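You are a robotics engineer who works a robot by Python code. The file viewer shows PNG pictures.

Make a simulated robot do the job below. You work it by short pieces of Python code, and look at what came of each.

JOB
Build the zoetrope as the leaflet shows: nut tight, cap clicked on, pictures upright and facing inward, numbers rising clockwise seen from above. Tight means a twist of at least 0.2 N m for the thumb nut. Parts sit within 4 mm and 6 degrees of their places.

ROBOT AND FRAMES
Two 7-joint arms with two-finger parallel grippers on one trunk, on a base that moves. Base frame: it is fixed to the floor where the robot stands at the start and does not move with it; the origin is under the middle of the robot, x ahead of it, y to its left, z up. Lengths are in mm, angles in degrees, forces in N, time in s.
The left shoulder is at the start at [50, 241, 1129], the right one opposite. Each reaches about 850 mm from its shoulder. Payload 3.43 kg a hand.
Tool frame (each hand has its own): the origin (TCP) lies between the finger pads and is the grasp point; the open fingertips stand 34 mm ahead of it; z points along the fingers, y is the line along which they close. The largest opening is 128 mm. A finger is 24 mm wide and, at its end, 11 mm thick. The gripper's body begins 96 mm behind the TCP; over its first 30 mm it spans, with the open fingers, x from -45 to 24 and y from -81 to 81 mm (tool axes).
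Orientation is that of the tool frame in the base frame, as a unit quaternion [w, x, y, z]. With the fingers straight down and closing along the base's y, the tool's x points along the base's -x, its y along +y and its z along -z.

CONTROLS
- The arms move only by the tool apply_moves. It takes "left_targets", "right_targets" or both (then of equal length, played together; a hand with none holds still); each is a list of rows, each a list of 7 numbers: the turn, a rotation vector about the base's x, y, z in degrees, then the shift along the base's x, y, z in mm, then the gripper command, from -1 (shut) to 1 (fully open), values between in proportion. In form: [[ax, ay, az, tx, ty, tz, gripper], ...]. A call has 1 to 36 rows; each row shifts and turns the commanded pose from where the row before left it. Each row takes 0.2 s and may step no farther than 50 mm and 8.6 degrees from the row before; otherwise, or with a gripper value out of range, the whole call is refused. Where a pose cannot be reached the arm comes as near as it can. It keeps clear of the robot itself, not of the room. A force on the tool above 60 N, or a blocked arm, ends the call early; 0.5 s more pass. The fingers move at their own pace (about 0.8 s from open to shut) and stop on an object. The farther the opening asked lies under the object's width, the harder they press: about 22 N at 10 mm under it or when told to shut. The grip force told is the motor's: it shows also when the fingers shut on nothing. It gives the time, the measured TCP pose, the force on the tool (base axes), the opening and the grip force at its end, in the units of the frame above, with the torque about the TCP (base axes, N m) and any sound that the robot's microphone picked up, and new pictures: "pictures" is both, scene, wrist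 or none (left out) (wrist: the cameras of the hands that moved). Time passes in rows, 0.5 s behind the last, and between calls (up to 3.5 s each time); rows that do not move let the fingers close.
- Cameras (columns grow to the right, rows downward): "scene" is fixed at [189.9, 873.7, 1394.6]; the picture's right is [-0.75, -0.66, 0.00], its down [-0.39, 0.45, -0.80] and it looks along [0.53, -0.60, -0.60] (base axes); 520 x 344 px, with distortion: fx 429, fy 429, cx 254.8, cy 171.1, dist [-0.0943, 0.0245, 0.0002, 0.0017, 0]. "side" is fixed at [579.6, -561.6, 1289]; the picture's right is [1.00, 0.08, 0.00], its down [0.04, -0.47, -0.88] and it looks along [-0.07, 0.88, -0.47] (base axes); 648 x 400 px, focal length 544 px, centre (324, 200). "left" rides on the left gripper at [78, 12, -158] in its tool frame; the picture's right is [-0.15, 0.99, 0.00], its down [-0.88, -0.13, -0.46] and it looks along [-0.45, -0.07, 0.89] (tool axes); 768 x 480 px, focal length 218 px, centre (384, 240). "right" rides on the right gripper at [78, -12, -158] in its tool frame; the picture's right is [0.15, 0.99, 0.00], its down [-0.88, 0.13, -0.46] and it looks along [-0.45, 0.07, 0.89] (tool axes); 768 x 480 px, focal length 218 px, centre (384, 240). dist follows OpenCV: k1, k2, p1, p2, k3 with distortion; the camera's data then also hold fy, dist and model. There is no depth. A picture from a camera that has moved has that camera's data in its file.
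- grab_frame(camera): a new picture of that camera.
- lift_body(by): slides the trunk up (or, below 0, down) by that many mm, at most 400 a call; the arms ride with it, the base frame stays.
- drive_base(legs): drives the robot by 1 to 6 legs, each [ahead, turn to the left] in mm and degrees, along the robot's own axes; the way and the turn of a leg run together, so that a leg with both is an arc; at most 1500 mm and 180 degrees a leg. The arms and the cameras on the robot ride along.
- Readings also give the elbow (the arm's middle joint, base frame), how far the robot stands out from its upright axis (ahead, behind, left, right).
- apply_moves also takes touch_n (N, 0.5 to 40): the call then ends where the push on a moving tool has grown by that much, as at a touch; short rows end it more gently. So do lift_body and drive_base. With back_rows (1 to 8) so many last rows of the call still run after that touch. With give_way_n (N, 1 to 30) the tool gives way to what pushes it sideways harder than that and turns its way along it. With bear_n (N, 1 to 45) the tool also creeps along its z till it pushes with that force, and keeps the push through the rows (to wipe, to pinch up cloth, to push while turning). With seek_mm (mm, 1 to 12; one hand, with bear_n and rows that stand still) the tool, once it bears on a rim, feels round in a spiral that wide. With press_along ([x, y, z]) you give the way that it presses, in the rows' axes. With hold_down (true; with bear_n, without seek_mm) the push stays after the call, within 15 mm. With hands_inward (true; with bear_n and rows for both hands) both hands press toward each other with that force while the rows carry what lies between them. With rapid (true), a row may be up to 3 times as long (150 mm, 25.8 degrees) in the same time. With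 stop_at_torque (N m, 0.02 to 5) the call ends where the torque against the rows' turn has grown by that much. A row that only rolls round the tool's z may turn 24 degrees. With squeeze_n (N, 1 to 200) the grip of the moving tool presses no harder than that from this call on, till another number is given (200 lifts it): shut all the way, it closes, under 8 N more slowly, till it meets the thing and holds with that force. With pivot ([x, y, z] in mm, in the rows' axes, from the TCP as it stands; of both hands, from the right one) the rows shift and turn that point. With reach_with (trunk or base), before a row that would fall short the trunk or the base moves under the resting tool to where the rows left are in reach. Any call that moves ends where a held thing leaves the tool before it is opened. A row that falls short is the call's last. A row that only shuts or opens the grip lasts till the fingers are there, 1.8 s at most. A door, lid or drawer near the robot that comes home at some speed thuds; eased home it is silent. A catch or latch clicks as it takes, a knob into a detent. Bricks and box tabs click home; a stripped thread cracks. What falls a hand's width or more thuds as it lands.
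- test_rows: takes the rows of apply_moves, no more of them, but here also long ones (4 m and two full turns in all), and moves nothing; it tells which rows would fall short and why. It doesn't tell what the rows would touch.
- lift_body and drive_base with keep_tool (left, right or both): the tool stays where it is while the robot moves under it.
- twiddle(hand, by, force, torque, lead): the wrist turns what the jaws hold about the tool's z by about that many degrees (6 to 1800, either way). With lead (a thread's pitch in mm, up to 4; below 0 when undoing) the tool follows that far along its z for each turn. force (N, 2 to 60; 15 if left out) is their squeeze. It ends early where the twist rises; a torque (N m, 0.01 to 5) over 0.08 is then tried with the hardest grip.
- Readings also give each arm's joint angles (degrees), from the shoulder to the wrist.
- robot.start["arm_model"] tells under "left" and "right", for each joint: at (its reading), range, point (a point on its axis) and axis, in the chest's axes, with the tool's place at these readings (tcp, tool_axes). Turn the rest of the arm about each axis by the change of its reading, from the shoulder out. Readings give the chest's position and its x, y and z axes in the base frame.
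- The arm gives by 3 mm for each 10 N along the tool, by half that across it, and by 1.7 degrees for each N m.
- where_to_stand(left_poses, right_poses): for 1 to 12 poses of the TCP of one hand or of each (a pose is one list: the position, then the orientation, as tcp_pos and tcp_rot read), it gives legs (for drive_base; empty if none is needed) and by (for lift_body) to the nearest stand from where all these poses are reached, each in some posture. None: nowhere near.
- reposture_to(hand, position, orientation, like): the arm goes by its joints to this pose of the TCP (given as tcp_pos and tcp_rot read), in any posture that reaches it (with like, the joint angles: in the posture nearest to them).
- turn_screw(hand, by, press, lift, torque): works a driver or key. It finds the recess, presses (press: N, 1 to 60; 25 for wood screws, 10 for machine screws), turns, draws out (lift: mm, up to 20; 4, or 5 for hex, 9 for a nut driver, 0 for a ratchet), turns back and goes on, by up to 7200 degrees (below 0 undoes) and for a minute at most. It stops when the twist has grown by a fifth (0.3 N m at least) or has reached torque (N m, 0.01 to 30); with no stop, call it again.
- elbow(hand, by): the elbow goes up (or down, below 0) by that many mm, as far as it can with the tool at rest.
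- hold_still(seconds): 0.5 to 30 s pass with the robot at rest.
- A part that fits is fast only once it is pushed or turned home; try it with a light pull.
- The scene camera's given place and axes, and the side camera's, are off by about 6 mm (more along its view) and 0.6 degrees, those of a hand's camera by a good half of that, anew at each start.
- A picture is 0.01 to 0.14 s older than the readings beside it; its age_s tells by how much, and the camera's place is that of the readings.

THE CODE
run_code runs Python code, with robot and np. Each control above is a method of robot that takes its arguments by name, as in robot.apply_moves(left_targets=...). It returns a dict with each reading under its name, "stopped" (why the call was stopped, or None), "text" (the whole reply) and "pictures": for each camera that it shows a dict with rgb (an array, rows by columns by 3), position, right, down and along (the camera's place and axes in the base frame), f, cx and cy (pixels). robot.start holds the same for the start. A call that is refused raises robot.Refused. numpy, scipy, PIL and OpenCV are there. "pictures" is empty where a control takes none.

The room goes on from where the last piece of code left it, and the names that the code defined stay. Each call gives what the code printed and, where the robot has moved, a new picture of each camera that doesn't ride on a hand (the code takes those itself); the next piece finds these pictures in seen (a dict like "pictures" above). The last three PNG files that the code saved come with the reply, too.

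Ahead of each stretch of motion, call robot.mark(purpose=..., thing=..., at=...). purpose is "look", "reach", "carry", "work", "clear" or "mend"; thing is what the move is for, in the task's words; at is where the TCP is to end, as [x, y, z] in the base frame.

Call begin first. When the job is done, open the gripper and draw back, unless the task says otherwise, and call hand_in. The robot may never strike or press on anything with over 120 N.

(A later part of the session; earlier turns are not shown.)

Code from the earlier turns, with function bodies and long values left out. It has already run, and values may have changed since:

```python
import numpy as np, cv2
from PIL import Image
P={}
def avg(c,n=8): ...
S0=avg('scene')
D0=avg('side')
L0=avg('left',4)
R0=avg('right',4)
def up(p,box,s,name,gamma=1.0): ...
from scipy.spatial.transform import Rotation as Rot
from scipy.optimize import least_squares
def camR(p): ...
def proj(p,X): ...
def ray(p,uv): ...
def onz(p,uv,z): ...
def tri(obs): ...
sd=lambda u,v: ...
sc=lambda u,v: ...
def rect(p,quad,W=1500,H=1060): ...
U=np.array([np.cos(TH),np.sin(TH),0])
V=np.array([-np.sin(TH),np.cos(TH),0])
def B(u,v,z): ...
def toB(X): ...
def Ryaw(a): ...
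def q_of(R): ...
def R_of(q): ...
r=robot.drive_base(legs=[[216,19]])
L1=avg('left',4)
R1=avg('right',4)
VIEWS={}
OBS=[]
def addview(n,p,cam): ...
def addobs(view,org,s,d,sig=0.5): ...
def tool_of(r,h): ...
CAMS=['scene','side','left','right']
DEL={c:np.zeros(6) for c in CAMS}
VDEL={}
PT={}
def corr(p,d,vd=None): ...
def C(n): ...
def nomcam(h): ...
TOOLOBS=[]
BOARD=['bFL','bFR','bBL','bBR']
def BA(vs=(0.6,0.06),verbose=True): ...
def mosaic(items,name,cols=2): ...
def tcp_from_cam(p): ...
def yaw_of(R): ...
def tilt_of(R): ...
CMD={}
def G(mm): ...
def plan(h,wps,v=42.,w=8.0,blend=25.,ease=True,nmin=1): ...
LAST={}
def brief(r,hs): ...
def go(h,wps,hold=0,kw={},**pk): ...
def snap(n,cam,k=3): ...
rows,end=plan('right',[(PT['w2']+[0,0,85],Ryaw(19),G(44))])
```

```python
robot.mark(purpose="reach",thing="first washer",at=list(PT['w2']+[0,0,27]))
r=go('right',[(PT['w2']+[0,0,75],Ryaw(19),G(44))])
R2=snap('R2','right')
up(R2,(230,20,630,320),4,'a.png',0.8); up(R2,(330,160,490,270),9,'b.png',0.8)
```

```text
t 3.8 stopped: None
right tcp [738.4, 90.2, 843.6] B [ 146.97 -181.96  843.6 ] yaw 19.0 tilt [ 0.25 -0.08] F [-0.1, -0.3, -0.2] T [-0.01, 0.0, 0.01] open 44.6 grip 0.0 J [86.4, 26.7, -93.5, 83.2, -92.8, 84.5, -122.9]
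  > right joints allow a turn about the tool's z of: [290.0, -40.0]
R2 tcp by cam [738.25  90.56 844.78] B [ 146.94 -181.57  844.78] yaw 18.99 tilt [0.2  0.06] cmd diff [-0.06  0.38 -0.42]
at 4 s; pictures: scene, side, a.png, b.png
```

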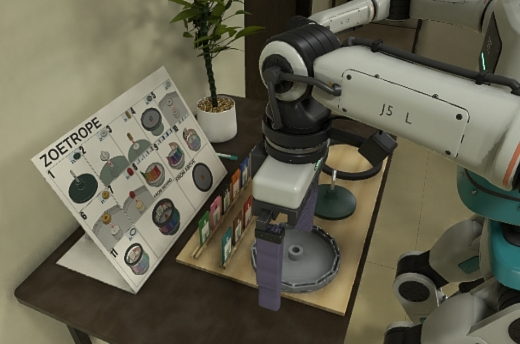

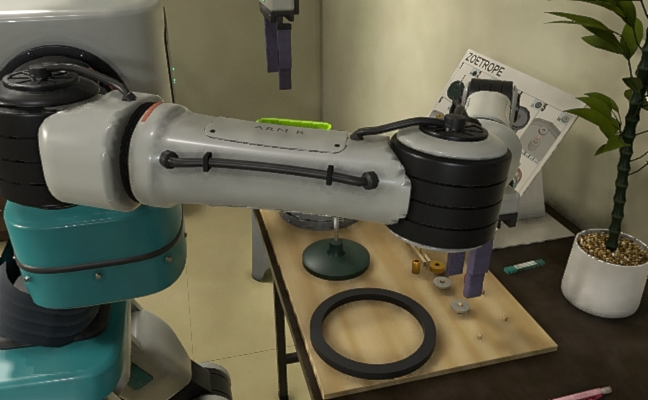

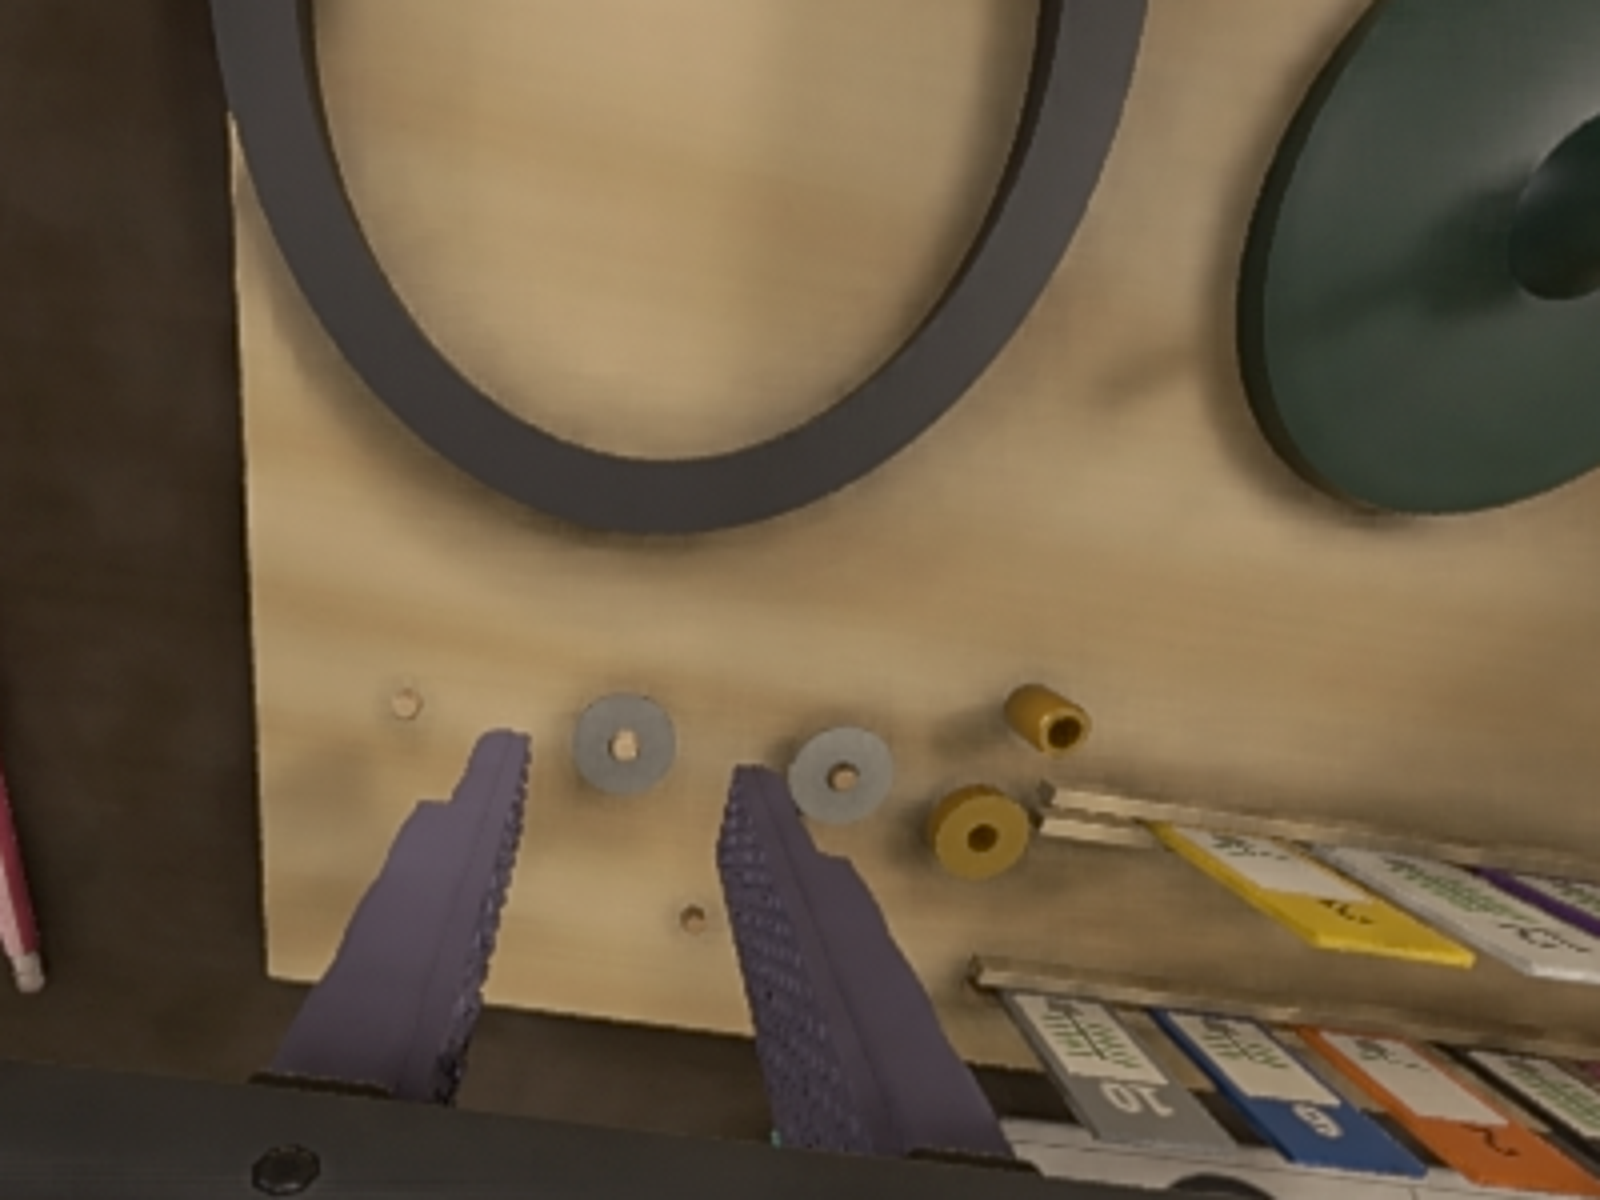

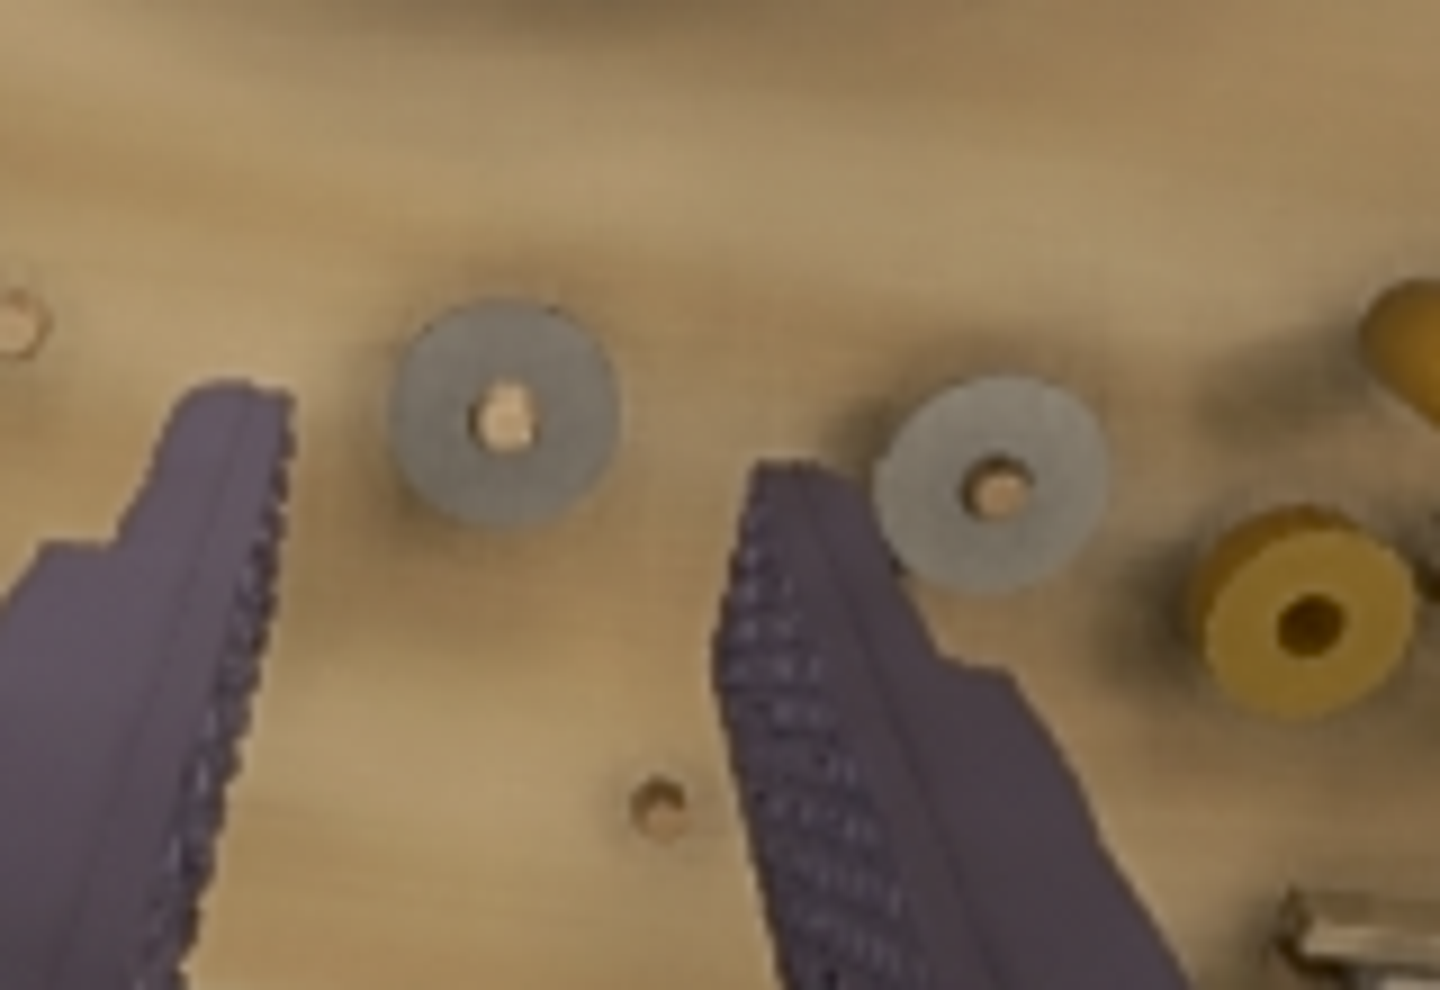

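```python
addobs('R2',(330,160),9,dict(w2=(504,418),w1=(992,486),nut=(1310,624)),0.25)
addobs('R2',(230,20),4,dict(slv=(1066,733),pb=(404,705),bBR=(268,975),yelR=(1316,946),greyR=(1102,1140)),0.5)
TOOLOBS[:]=[(h,[X[0],np.sign(X[1])*64.6,X[2]],uv,s) for h,X,uv,s in TOOLOBS]
TOOLOBS+=[('right',[11.5,-22.7,33.5],np.array([362.9,203.7]),0.6),('right',[11.5,22.7,33.5],np.array([413.8,211.3]),0.6),('right',[-11.5,22.7,33.5],np.array([409.1,233.9]),0.6)]
BA()
c=C('R2')
def wid(c,a,b,z): return np.linalg.norm(onz(c,a,z)-onz(c,b,z))
f9=lambda u,v:(330+u/9,160+v/9)
print('washer dia',wid(c,f9(390,405),f9(620,432),770),'hole',wid(c,f9(962,487),f9(1033,490),770),'nut',wid(c,f9(1204,618),f9(1416,630),772),'nut hole',wid(c,f9(1278,622),f9(1343,626),772))
f4=lambda u,v:(230+u/4,20+v/4)
print('sleeve',wid(c,f4(1041,733),f4(1090,733),782),'hole',wid(c,f4(1051,733),f4(1081,733),782))
print('card w',wid(c,f4(1316,946),f4(1472,964),836),wid(c,f4(1102,1140),f4(1247,1158),836))
```

```text
D0 rms 0.24 [] 0
S0 rms 0.29 [] 0
R1 rms 0.28 [('tealL', [-0.1, 1.0])] [-0.06  0.05  0.11  0.   -0.    0.01]
R0 rms 0.38 [('bFR', [-0.2, 1.2])] [ 0.15 -0.07  0.1  -0.01 -0.01  0.01]
L0 rms 0.28 [] [ 0.15  0.28  0.1   0.02 -0.01 -0.01]
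L1 rms 0.32 [] [ 0.07 -0.11 -0.1  -0.01 -0.    0.02]
R2 rms 0.12 [] [-0.44 -0.17 -0.23 -0.    0.02 -0.  ]
tool right [11.5, np.float64(-64.6), 33.5] [ 0.3 -0.6]
tool right [-11.5, np.float64(-64.6), 33.5] [0.2 0.2]
tool right [11.5, np.float64(64.6), 33.5] [-0.3  0.3]
tool right [-11.5, np.float64(64.6), 33.5] [-0.2  0.3]
tool left [11.5, np.float64(-64.6), 33.5] [-0.4 -0.3]
tool left [11.5, np.float64(64.6), 33.5] [0.  0.2]
tool left [-11.5, np.float64(64.6), 33.5] [ 0.1 -0.2]
tool right [11.5, -22.7, 33.5] [0.2 0.1]
tool right [11.5, 22.7, 33.5] [ 0.  -0.2]
tool right [-11.5, 22.7, 33.5] [-0.4  0.1]
scene [-3.62 -0.15 -0.51  0.29 -0.03 -0.28] +- [3.25 2.53 2.7  0.14 0.19 0.23]
side [ 1.88  0.25 -3.09 -0.09  0.25 -0.03] +- [2.66 2.67 2.41 0.15 0.16 0.16]
left [-1.96 -2.53 -2.43 -0.06  0.03  0.03] +- [0.68 0.7  1.   0.15 0.12 0.11]
right [-2.52  0.3   8.36 -0.36  0.04 -0.15] +- [0.51 0.63 0.77 0.17 0.12 0.1 ]
bBL [682.55 548.14 759.85] [243.25 269.21 759.85] +- [1.75 1.27 1.25]
bBR [864.06  26.6  759.85] [ 245.07 -283.01  759.85] +- [1.36 0.93 1.24]
bFL [366.89 439.18 759.84] [-90.68 268.96 759.84] +- [0.83 0.92 1.23]
bFR [548.71 -84.03 759.82] [ -89.11 -284.94  759.82] +- [1.07 1.02 1.24]
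cap [763.54 163.02 775.77] [ 194.44 -121.3   775.77] +- [1.03 0.9  1.43]
greenL [661.67 497.3  836.98] [206.95 227.94 836.98] +- [1.08 1.3  1.44]
greyR [754.01 228.5  837.53] [206.75 -56.28 837.53] +- [0.88 0.86 1.14]
hub [509.12 391.64 783.06] [ 28.32 177.7  783.06] +- [0.82 0.79 1.23]
nut [715.83 191.5  773.73] [158.61 -78.83 773.73] +- [0.82 0.74 1.29]
pa [802.22  75.77 764.75] [ 202.61 -216.38  764.75] +- [1.1  0.86 1.37]
pb [758.43  34.03 764.5 ] [ 147.62 -241.6   764.5 ] +- [0.99 0.8  1.33]
slv [681.09 185.27 783.83] [123.73 -73.41 783.83] +- [0.77 0.69 1.21]
sp [547.69 208.93 853.24] [  5.3   -7.61 853.24] +- [0.77 0.79 1.15]
tealL [597.43 499.78 837.51] [147.03 251.2  837.51] +- [1.05 1.28 1.35]
w1 [719.32 147.   771.41] [ 147.42 -122.05  771.41] +- [0.81 0.65 1.28]
w2 [739.06  90.66 771.54] [ 147.74 -181.74  771.54] +- [0.87 0.64 1.31]
yelR [690.56 231.64 836.66] [147.78 -32.65 836.66] +- [0.77 1.05 1.29]
washer dia 27.791963030827926 hole 8.711481184814003 nut 26.88198659360088 nut hole 8.253570180813327
sleeve 12.406475169986118 hole 7.59579077650139
card w 35.759949230495614 37.79850361884286
at 4 s; pictures: none, as the robot has not moved
```

```python
w=PT['w2'].copy()
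r=go('right',[([w[0],w[1],798],None,G(40))],v=25)
def grip(h,g,n=1,**kw):
    r=robot.apply_moves(**{h+'_targets':[[0,0,0,0,0,0,g]]*n},**kw); CMD[h][2]=g; LAST['r']=r; brief(r,[h]); return r
r=grip('right',-1)
R3=snap('R3','right'); up(R3,(330,160,490,270),9,'b.png',0.8)
```

```text
t 4.9 stopped: None
right tcp [740.8, 90.5, 797.0] B [ 149.33 -182.46  797.  ] yaw 18.9 tilt [ 0.13 -0.09] F [-0.4, -0.6, -0.6] T [0.03, 0.0, 0.0] open 40.4 grip 0.1 J [82.0, 25.3, -95.5, 80.3, -95.9, 80.1, -123.8]
  > right joints allow a turn about the tool's z of: [300.0, -40.0]
t 5.7 stopped: None
right tcp [740.9, 90.2, 797.0] B [ 149.33 -182.77  797.  ] yaw 19.0 tilt [ 0.15 -0.21] F [0.1, -1.1, 0.4] T [-0.03, 0.0, 0.01] open 26.9 grip 22.0 J [82.0, 25.4, -95.5, 80.4, -95.9, 80.1, -123.7]
  > right joints allow a turn about the tool's z of: [300.0, -40.0]
R3 tcp by cam [738.71  92.22 797.53] B [ 147.92 -180.16  797.53] yaw 18.94 tilt [ 0.21 -0.05] cmd diff [-0.35  1.56 -0.47]
at 6 s; pictures: scene, side, b.png
```

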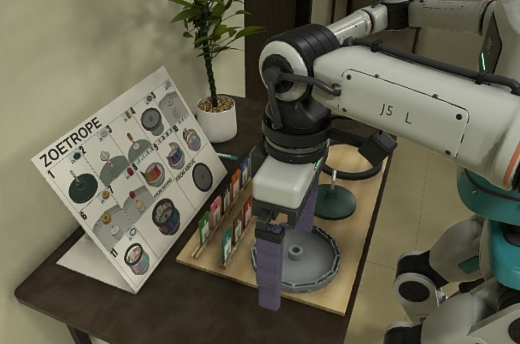

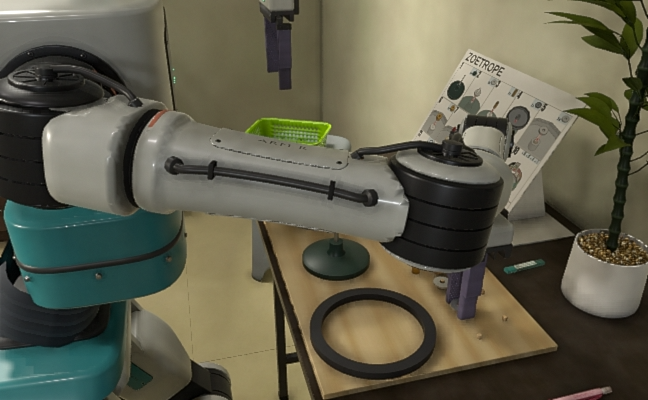

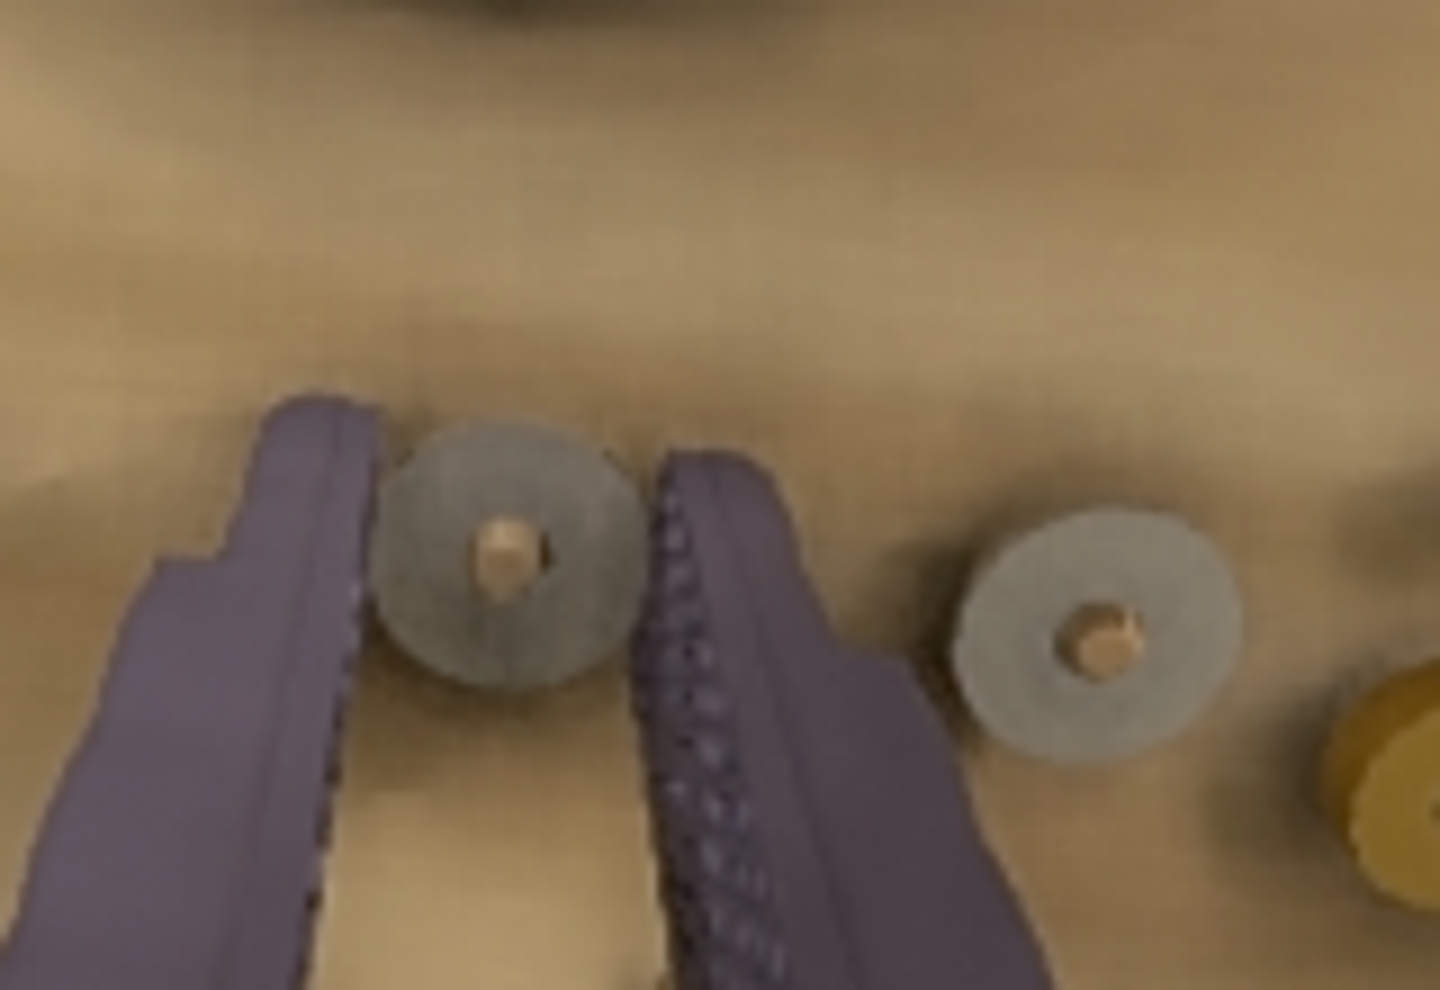

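```python
OFF={'left':np.zeros(3),'right':np.array([0.3,0.3,-0.7])}
LOG={'left':[],'right':[]}
def campose(h,x,R,p):
    n=nomcam(h); q=dict(p); q['position']=x+R.apply(n['position'])
    for k in('right','down','along'): q[k]=R.apply(n[k])
    q['cam']=h; return q
def snap(n,cam,k=3,free=True):
    p=avg(cam,k); p['cam']=cam
    if cam in('left','right'):
        x,R=tcp_from_cam(p); r=LAST['r']; x2,R2=tool_of(r,cam)
        xf=(x+x2)/2
        if free: LOG[cam].append((xf-CMD[cam][0],CMD[cam][0].copy())); xf=0.5*xf+0.5*(CMD[cam][0]+OFF[cam])
        Rf=Rot.concatenate([R,R2]).mean()
        print(n,'cam-cmd',x-CMD[cam][0],'read-cmd',x2-CMD[cam][0],'yaw %.2f'%yaw_of(Rf),'tilt',tilt_of(Rf))
        p=campose(cam,xf,Rf,p); p['x']=xf; p['R']=Rf
    return addview(n,p,cam)
def TC(h): return corr(nomcam(h),DEL[h])
def intool(h,uv,z): return onz(TC(h),uv,z)
R3=snap('R3','right')
addobs('R3',(330,160),9,dict(w1=(1099,637)),0.25)
wt=intool('right',f9(510,557),26.3); print('washer in tool',wt)
tgt=PT['sp']-Ryaw(19).apply(wt*[1,1,0])-OFF['right']*[1,1,0]; tgt[2]=892
robot.mark(purpose="carry",thing="first washer",at=[tgt[0],tgt[1],830])
x=CMD['right'][0]
r=go('right',[(x+[0,0,25],None,None),(x+[-25,15,105],None,None),(tgt+[0,0,15],None,None),(tgt,None,None)])
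R4=snap('R4','right'); up(R4,(330,160,490,270),9,'b.png',0.7); up(R4,(200,40,640,330),3.5,'a.png',0.7)
D4=snap('D4','side'); S4=snap('S4','scene'); L4=snap('L4','left')
mosaic([(D4,(300,170,380,270),7,.7),(S4,(295,140,375,240),7,.7),(L4,(100,190,180,290),7,.7)],'c.png',3)
```

```text
R3 cam-cmd [-0.35  1.56 -0.47] read-cmd [ 1.84 -0.46 -1.  ] yaw 18.97 tilt [ 0.18 -0.13]
washer in tool [ 0.58 -0.18 26.3 ]
t 8.2 stopped: None
right tcp [547.6, 207.9, 890.0] B [  4.88  -8.56 890.  ] yaw 19.0 tilt [ 0.13 -0.09] F [-0.3, 0.2, -0.4] T [0.01, 0.01, 0.01] open 26.9 grip 21.6 J [91.2, 5.3, -91.6, 96.2, -89.1, 88.5, -88.7]
  > right joints allow a turn about the tool's z of: [260.0, -80.0]
R4 cam-cmd [ 0.28  0.36 -0.83] read-cmd [-0.28 -1.09 -2.  ] yaw 18.99 tilt [ 0.15 -0.07]
L4 cam-cmd [ 0.21 -0.11  0.21] read-cmd [ 1.05 -0.49 -0.59] yaw 19.32 tilt [-0.03 -0.02]
at 8 s; pictures: scene, side, b.png, a.png, c.png
```

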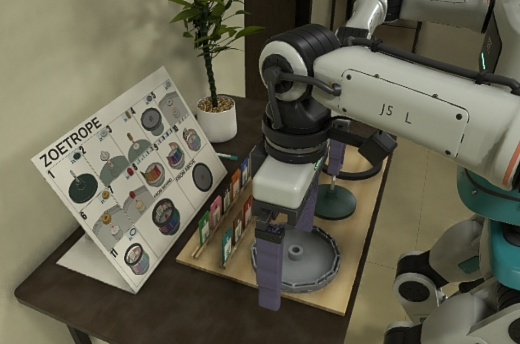

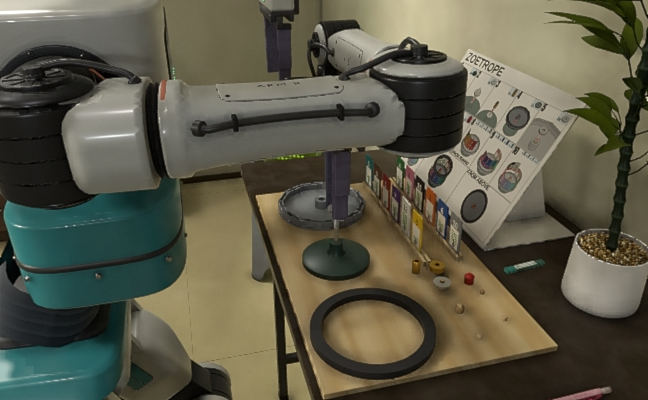

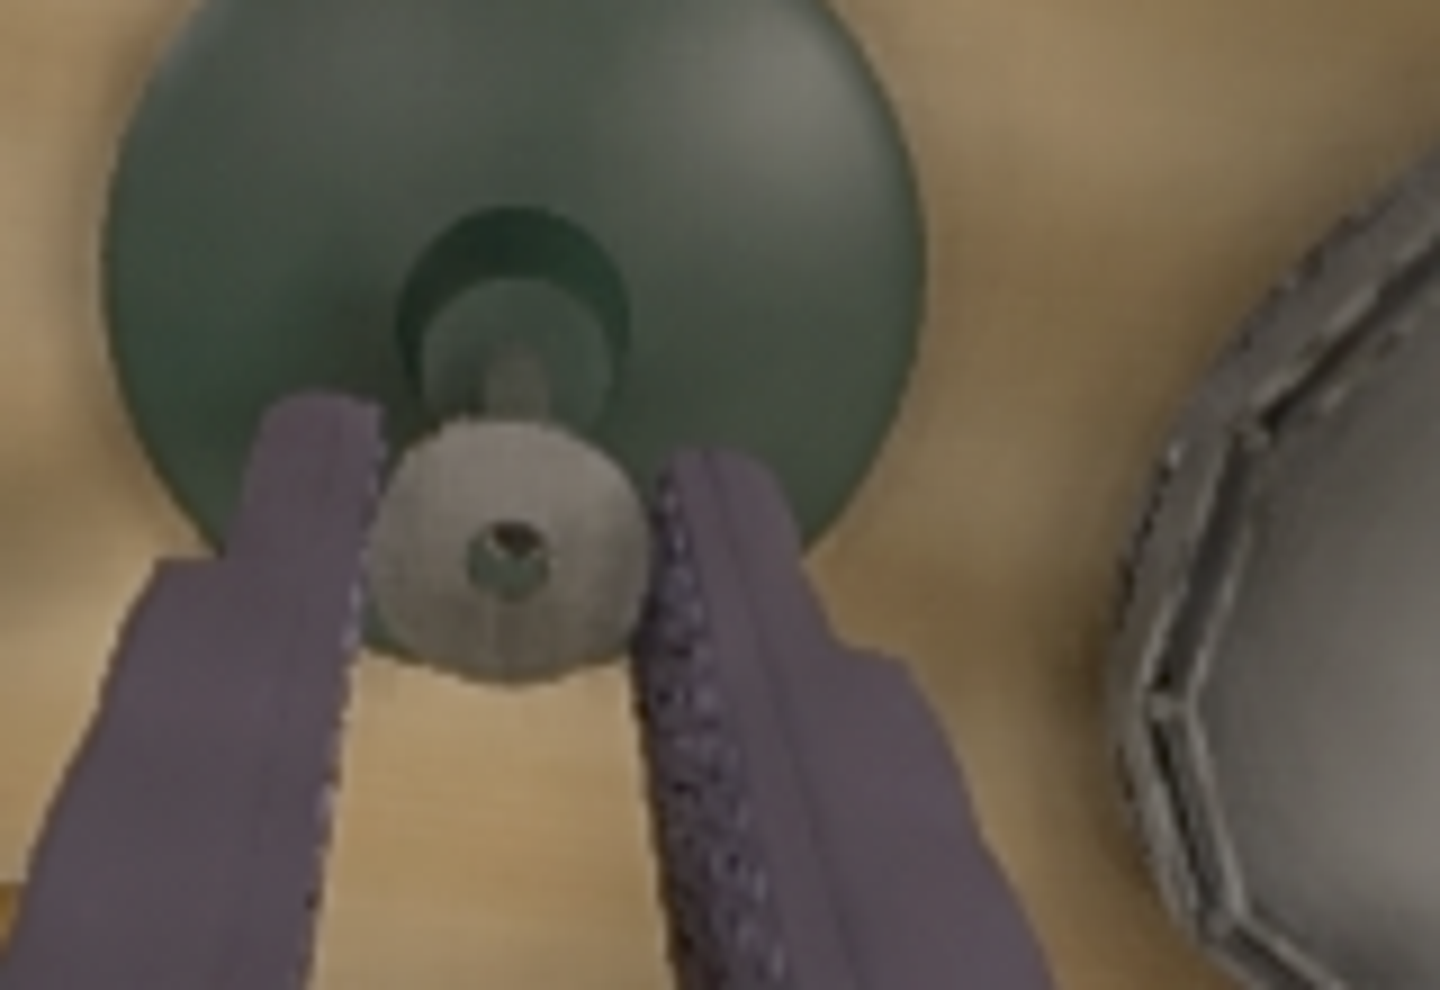

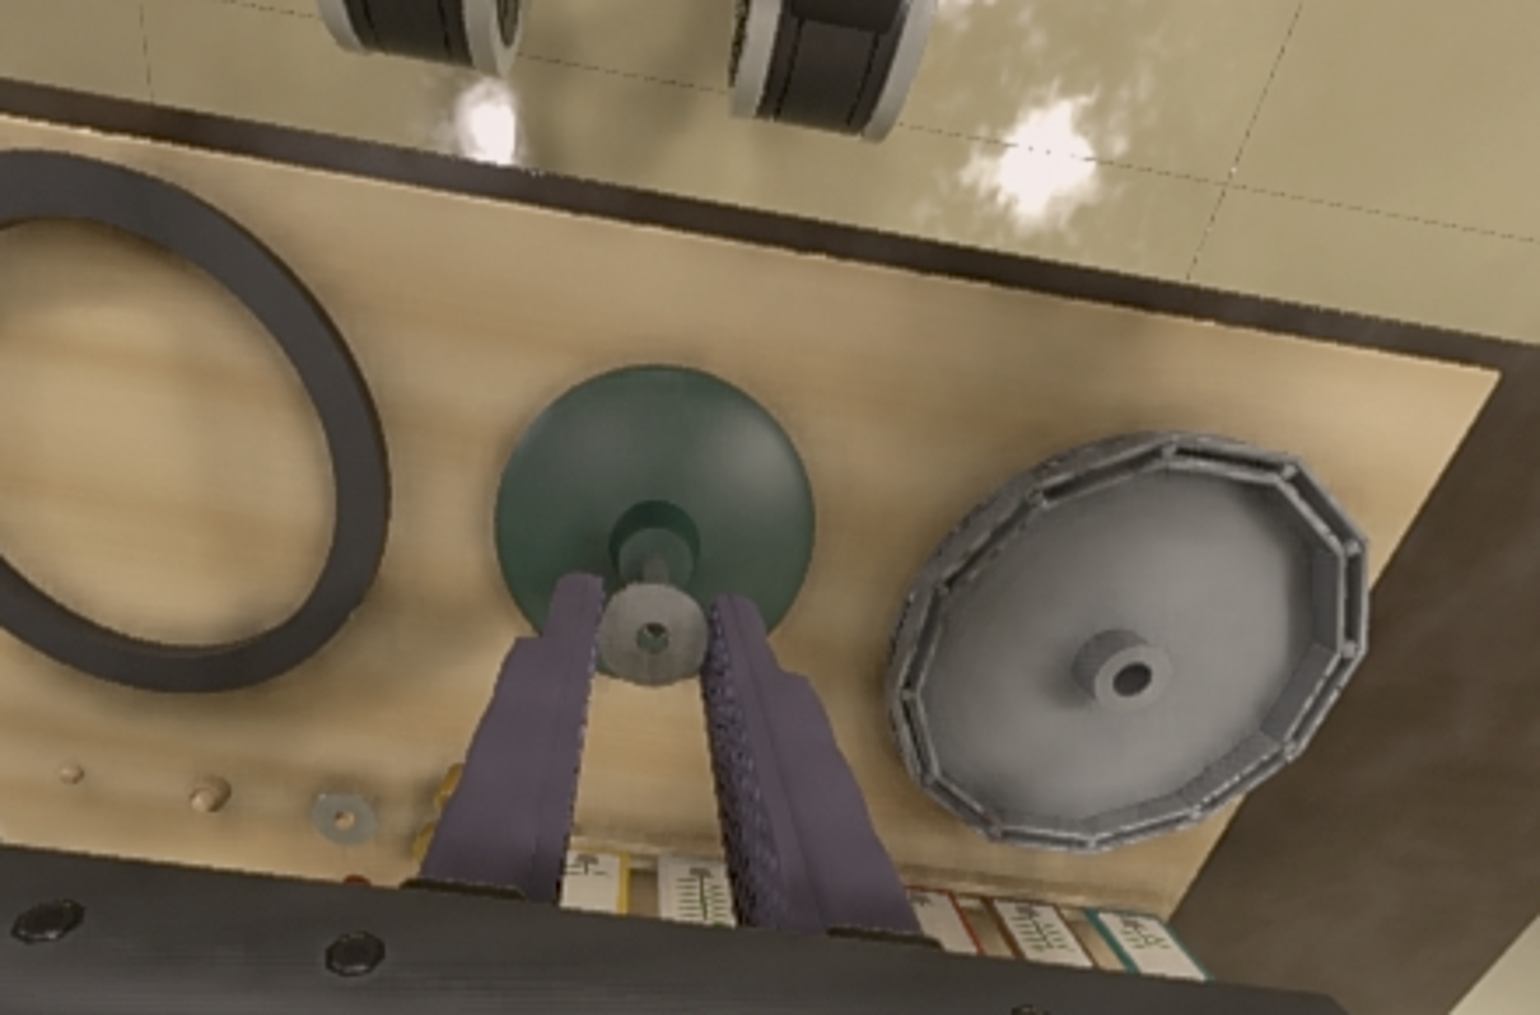

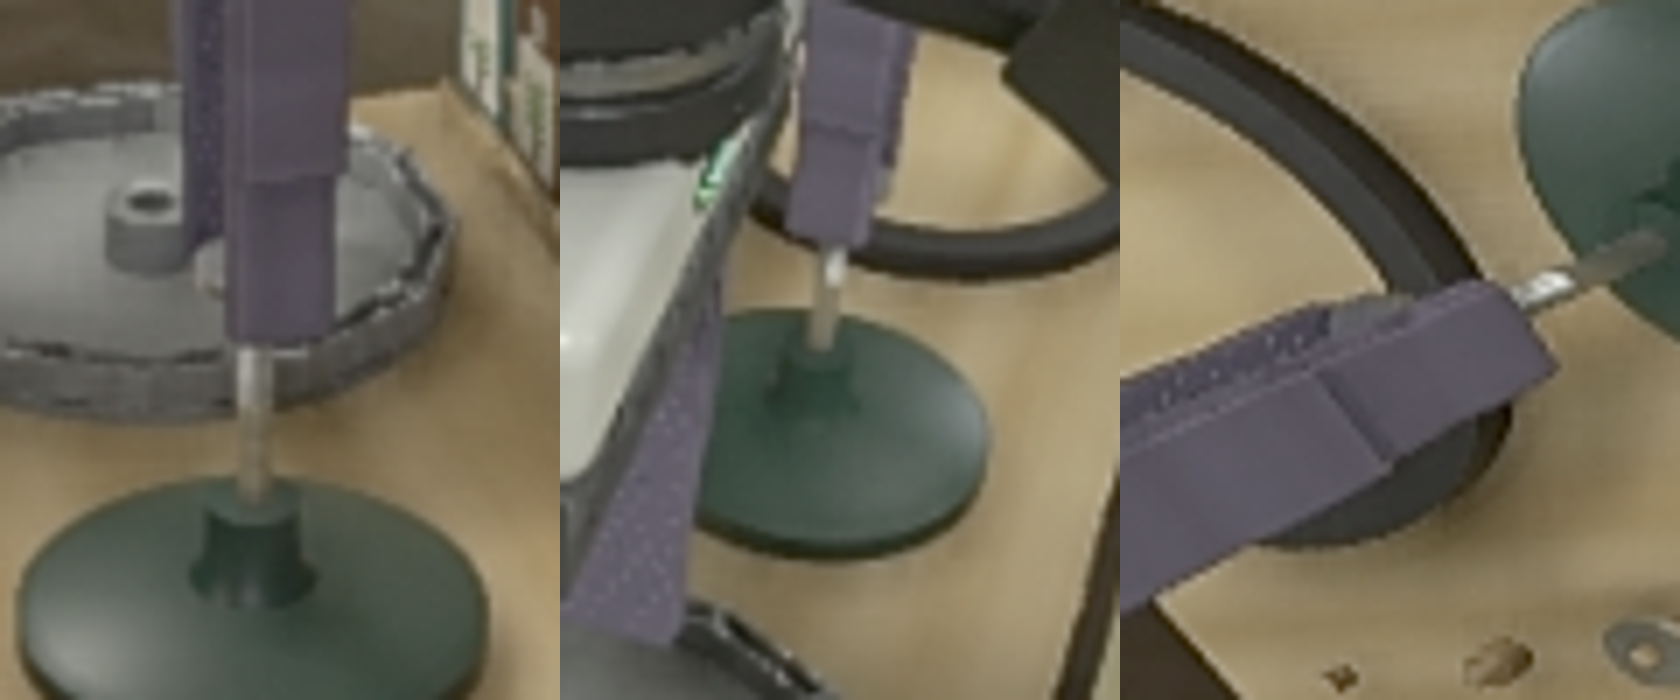

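```python
addobs('R4',(330,160),9,dict(boss=(518,369)),0.3)
addobs('R4',(200,40),3.5,dict(bFL=(1502,374),hub=(1131,679),w1=(344,819),pb=(69,774)),0.5)
addobs('D0',(300,170),7,dict(boss=(251,499)),0.4)
addobs('S0',(295,140),7,dict(boss=(820-560,347)),0.5)
addobs('L1',(20,130),4.5,dict(boss=(703,428)),0.6)
BA(verbose=False)
for k in('sp','boss','hub','w1','slv','nut','cap','bFL'): print(k,PT[k],toB(PT[k]))
print(DEL)
x,R=R4['x'],R4['R']
print('tool at',x)
for k,uv in(('sp',f9(515,527)),('boss',f9(518,369))):
    zt=x[2]-PT[k][2]; print(k,'in tool by picture',intool('right',uv,zt),'by fit',R.inv().apply(PT[k]-x))
print('washer',intool('right',f9(510,561),26.3))
```

```text
sp [547.82 209.14 853.17] [  5.5   -7.45 853.17]
boss [547.67 209.5  800.43] [  5.47  -7.06 800.43]
hub [509.42 391.82 782.91] [ 28.66 177.78 782.91]
w1 [719.56 146.98 771.23] [ 147.64 -122.14  771.23]
slv [681.29 185.32 783.7 ] [123.94 -73.43 783.7 ]
nut [716.05 191.5  773.61] [158.82 -78.91 773.61]
cap [763.78 162.97 775.6 ] [ 194.65 -121.42  775.6 ]
bFL [367.17 439.57 759.71] [-90.3  269.23 759.71]
{'scene': array([-3.84,  0.12, -0.35,  0.31, -0.03, -0.2 ]), 'side': array([ 2.21, -0.15, -3.35, -0.1 ,  0.25,  0.06]), 'left': array([-1.91, -2.72, -2.29, -0.11,  0.03,  0.06]), 'right': array([-2.47,  0.36,  8.26, -0.35,  0.01, -0.11])}
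tool at [548.03 208.96 890.94]
sp in tool by picture [-0.76  0.66 37.77] by fit [ 0.21  0.32 37.77]
boss in tool by picture [-0.26  1.64 90.51] by fit [ 0.35  0.81 90.51]
washer [ 0.17 -0.13 26.3 ]
at 8 s; pictures: none, as the robot has not moved
```

```python
x=CMD['right'][0]+0.5*U+0.7*V
SPC=x.copy()
r=go('right',[(x+[0,0,-4],None,None),([x[0],x[1],827],None,None)],v=6,ease=False,blend=1,kw=dict(touch_n=3))
R5=snap('R5','right',free=False); up(R5,(330,160,490,270),9,'b.png',0.7)
```

```text
t 11.7 stopped: stopped in row 11 (right hand): the force on the tool changed by as much as was asked; the commanded pose now lies on the row's line, as far along as the tool got
right tcp [548.1, 209.4, 829.0] B [  5.84  -7.3  829.  ] yaw 19.0 tilt [ 0.13 -0.09] F [-0.5, -0.5, 1.2] T [0.01, -0.01, 0.01] open 26.9 grip 22.0 J [85.6, 4.5, -96.9, 94.4, -95.1, 83.3, -89.1]
  > right joints allow a turn about the tool's z of: [270.0, -80.0]
  > stopped in row 11 (right hand): the force on the tool changed by as much as was asked; the commanded pose now lies on the row's line, as far along as the tool got
R5 cam-cmd [-0.13  0.78  1.1 ] read-cmd [0. 0. 0.] yaw 18.99 tilt [ 0.1  -0.11]
at 12 s; pictures: scene, side, b.png
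```

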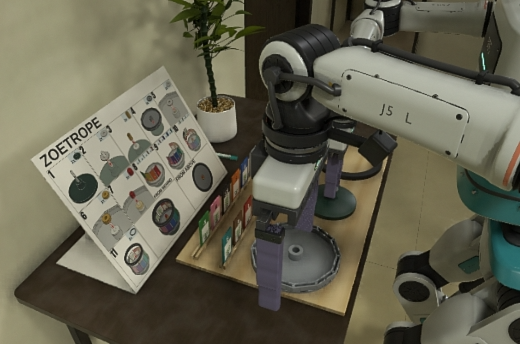

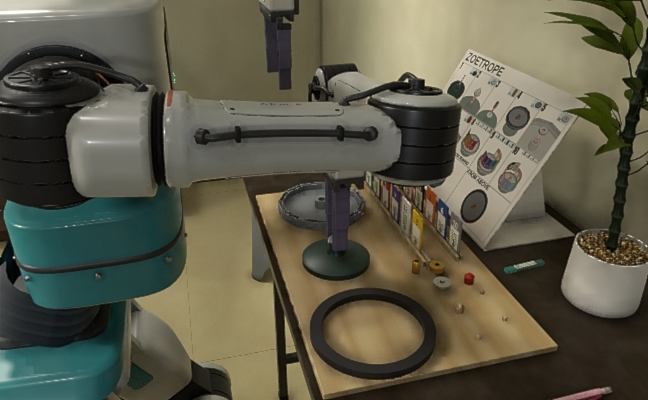

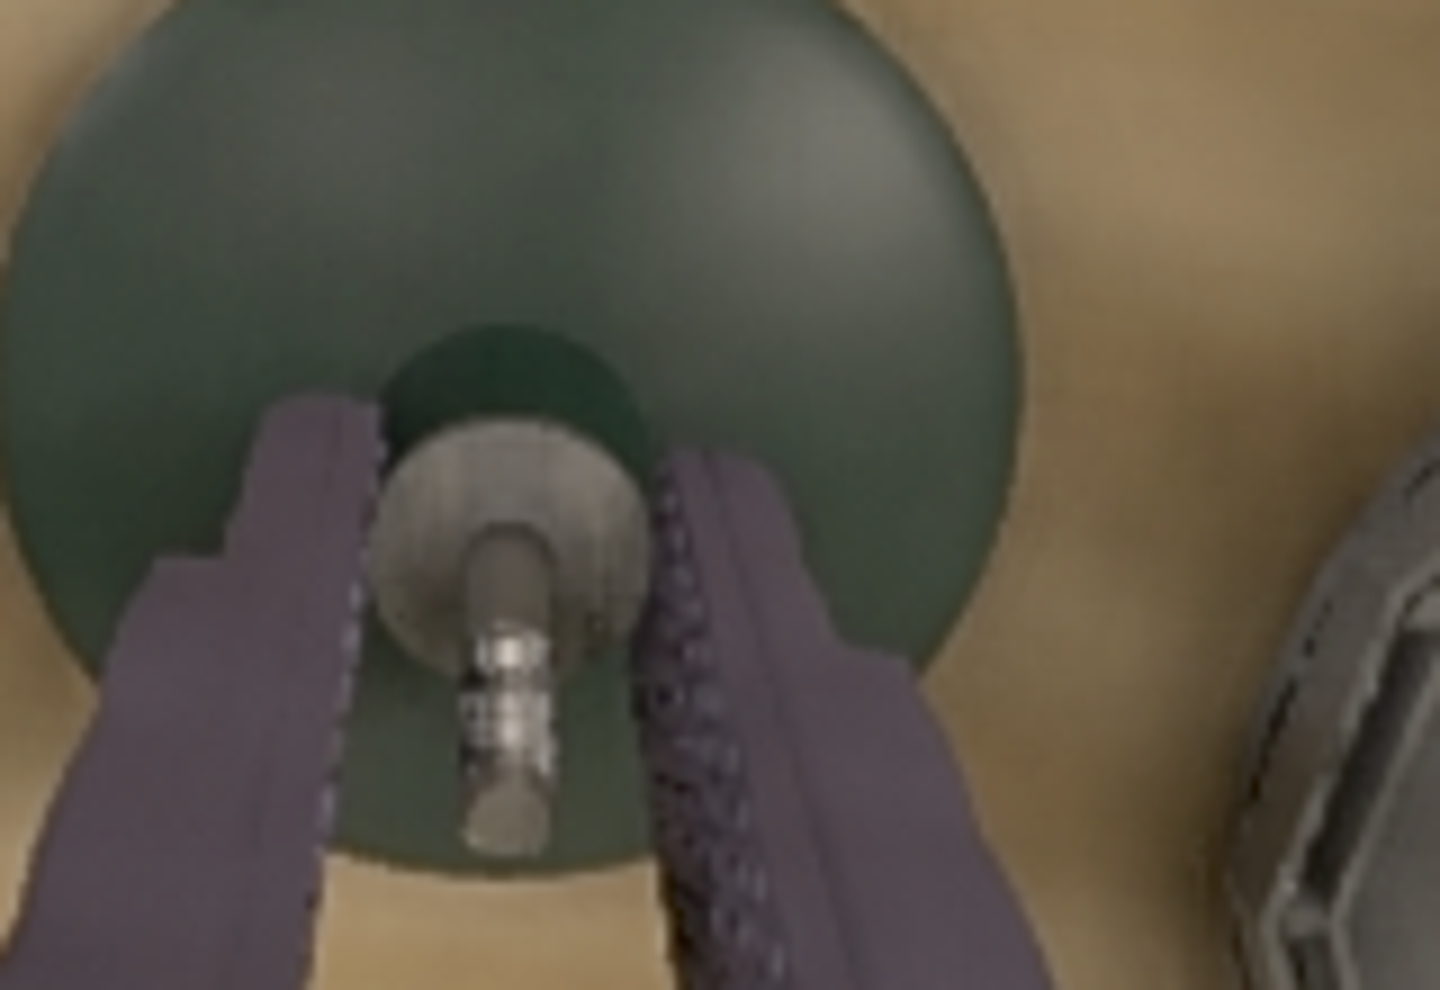

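```python
CMD['right']=[np.array([SPC[0],SPC[1],830.]),Ryaw(19),-1]
addobs('R5',(330,160),9,dict(sp=(506,819)),0.3)
robot.mark(purpose="clear",thing="first washer",at=[SPC[0],SPC[1],897])
r=grip('right',G(38))
s=PT['slv']-OFF['right']
robot.mark(purpose="reach",thing="brass sleeve",at=[s[0],s[1],802])
r=go('right',[([SPC[0],SPC[1],905],None,None),([s[0]-15,s[1]-5,900],None,G(30)),([s[0],s[1],840],None,None)])
R6=snap('R6','right'); up(R6,(330,160,490,270),9,'b.png',0.8)
print((proj(C('R6'),[PT['slv'],PT['nut'],PT['w1']])-[330,160])*9)
```

```text
t 12.4 stopped: None
right tcp [548.1, 209.4, 829.0] B [  5.84  -7.3  829.  ] yaw 19.0 tilt [ 0.13 -0.09] F [-0.4, -0.1, 0.8] T [-0.03, 0.0, 0.01] open 38.1 grip 0.1 J [85.6, 4.5, -96.9, 94.4, -95.1, 83.3, -89.1]
  > right joints allow a turn about the tool's z of: [270.0, -80.0]
t 14.5 stopped: None
right tcp [679.6, 184.3, 838.7] B [122.01 -73.84 838.7 ] yaw 18.9 tilt [-0.11 -0.02] F [0.1, -0.3, 0.4] T [0.02, 0.03, 0.04] open 29.7 grip 0.0 J [86.0, 11.2, -94.2, 77.3, -92.6, 84.3, -113.2]
  > right joints allow a turn about the tool's z of: [280.0, -50.0]
R6 cam-cmd [ 0.27 -0.15 -0.71] read-cmd [-1.39 -0.72 -1.3 ] yaw 18.93 tilt [-0.1  -0.01]
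[[508.99 465.76]
 [421.34 696.12]
 [ 78.51 558.19]]
at 14 s; pictures: scene, side, b.png
```

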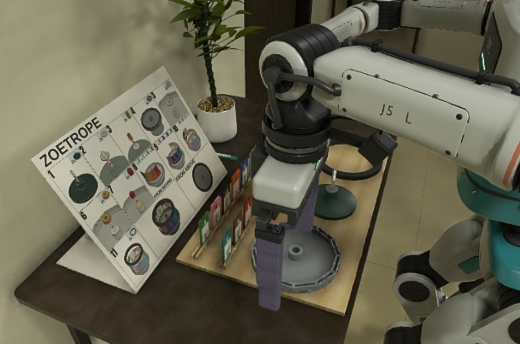

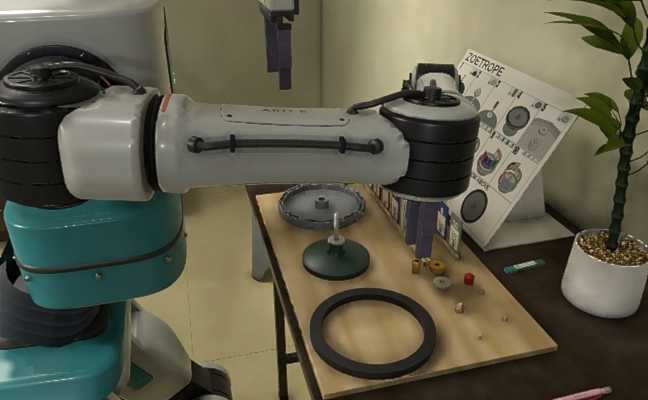

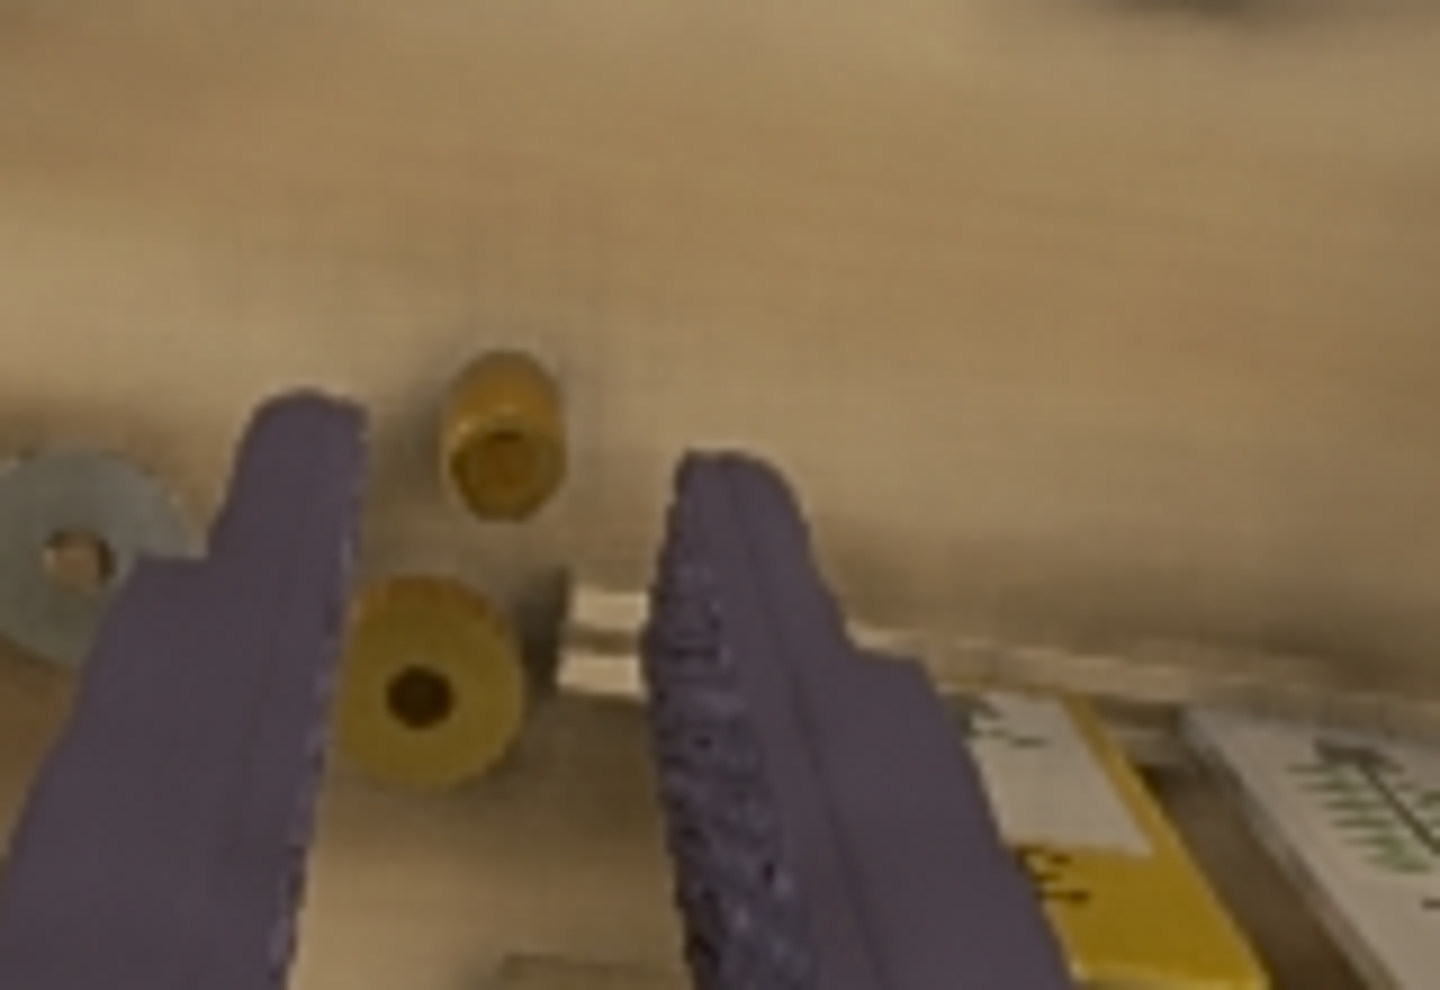

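```python
addobs('R6',(330,160),9,dict(slv=(506,465),nut=(419,697),w1=(78,560)),0.3)
x=CMD['right'][0]
r=go('right',[([x[0],x[1],805],None,G(26))],v=22)
r=grip('right',-1)
R7=snap('R7','right')
robot.mark(purpose="carry",thing="brass sleeve",at=[SPC[0],SPC[1],848])
x=CMD['right'][0]; t=np.array([SPC[0],SPC[1],905.])
r=go('right',[(x+[0,0,30],None,None),(x+[-25,0,112],None,None),(t+[0,0,14],None,None),(t,None,None)])
R8=snap('R8','right')
mosaic([(R7,(355,180,420,250),11,.7),(R8,(355,180,420,250),11,.7)],'b.png')
D8=snap('D8','side'); S8=snap('S8','scene'); L8=snap('L8','left')
mosaic([(D8,(310,180,365,260),10,.7),(S8,(305,140,360,220),10,.7),(L8,(110,195,185,275),7.3,.7)],'c.png',3)
```

```text
t 15.7 stopped: None
right tcp [681.3, 183.9, 804.0] B [123.48 -74.78 804.  ] yaw 18.9 tilt [-0.09 -0.13] F [-0.3, -0.1, 0.0] T [0.02, 0.0, 0.0] open 27.0 grip 0.0 J [82.8, 10.6, -96.1, 75.7, -95.0, 81.2, -113.8]
  > right joints allow a turn about the tool's z of: [290.0, -50.0]
t 16.4 stopped: None
right tcp [681.3, 183.9, 803.8] B [123.48 -74.78 803.8 ] yaw 18.9 tilt [-0.09 -0.13] F [0.0, 0.1, 0.7] T [-0.05, 0.03, -0.03] open 13.0 grip 21.8 J [82.8, 10.6, -96.1, 75.7, -95.0, 81.1, -113.8]
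  > right joints allow a turn about the tool's z of: [290.0, -50.0]
R7 cam-cmd [ 0.84 -0.88 -0.83] read-cmd [ 0.31 -1.12 -1.2 ] yaw 18.95 tilt [-0.07 -0.12]
t 18.4 stopped: None
right tcp [548.8, 210.8, 905.4] B [  6.96  -6.2  905.4 ] yaw 18.9 tilt [-0.09 -0.13] F [-0.3, 0.2, 0.1] T [0.04, -0.01, 0.01] open 13.0 grip 22.1 J [92.0, 4.7, -90.0, 94.9, -88.0, 90.0, -89.4]
  > right joints allow a turn about the tool's z of: [260.0, -80.0]
R8 cam-cmd [0.39 1.48 0.34] read-cmd [0.68 0.98 0.4 ] yaw 18.96 tilt [-0.15 -0.07]
L8 cam-cmd [0.28 0.   0.2 ] read-cmd [ 1.05 -0.49 -0.59] yaw 19.32 tilt [-0.04 -0.02]
at 18 s; pictures: scene, side, b.png, c.png
```

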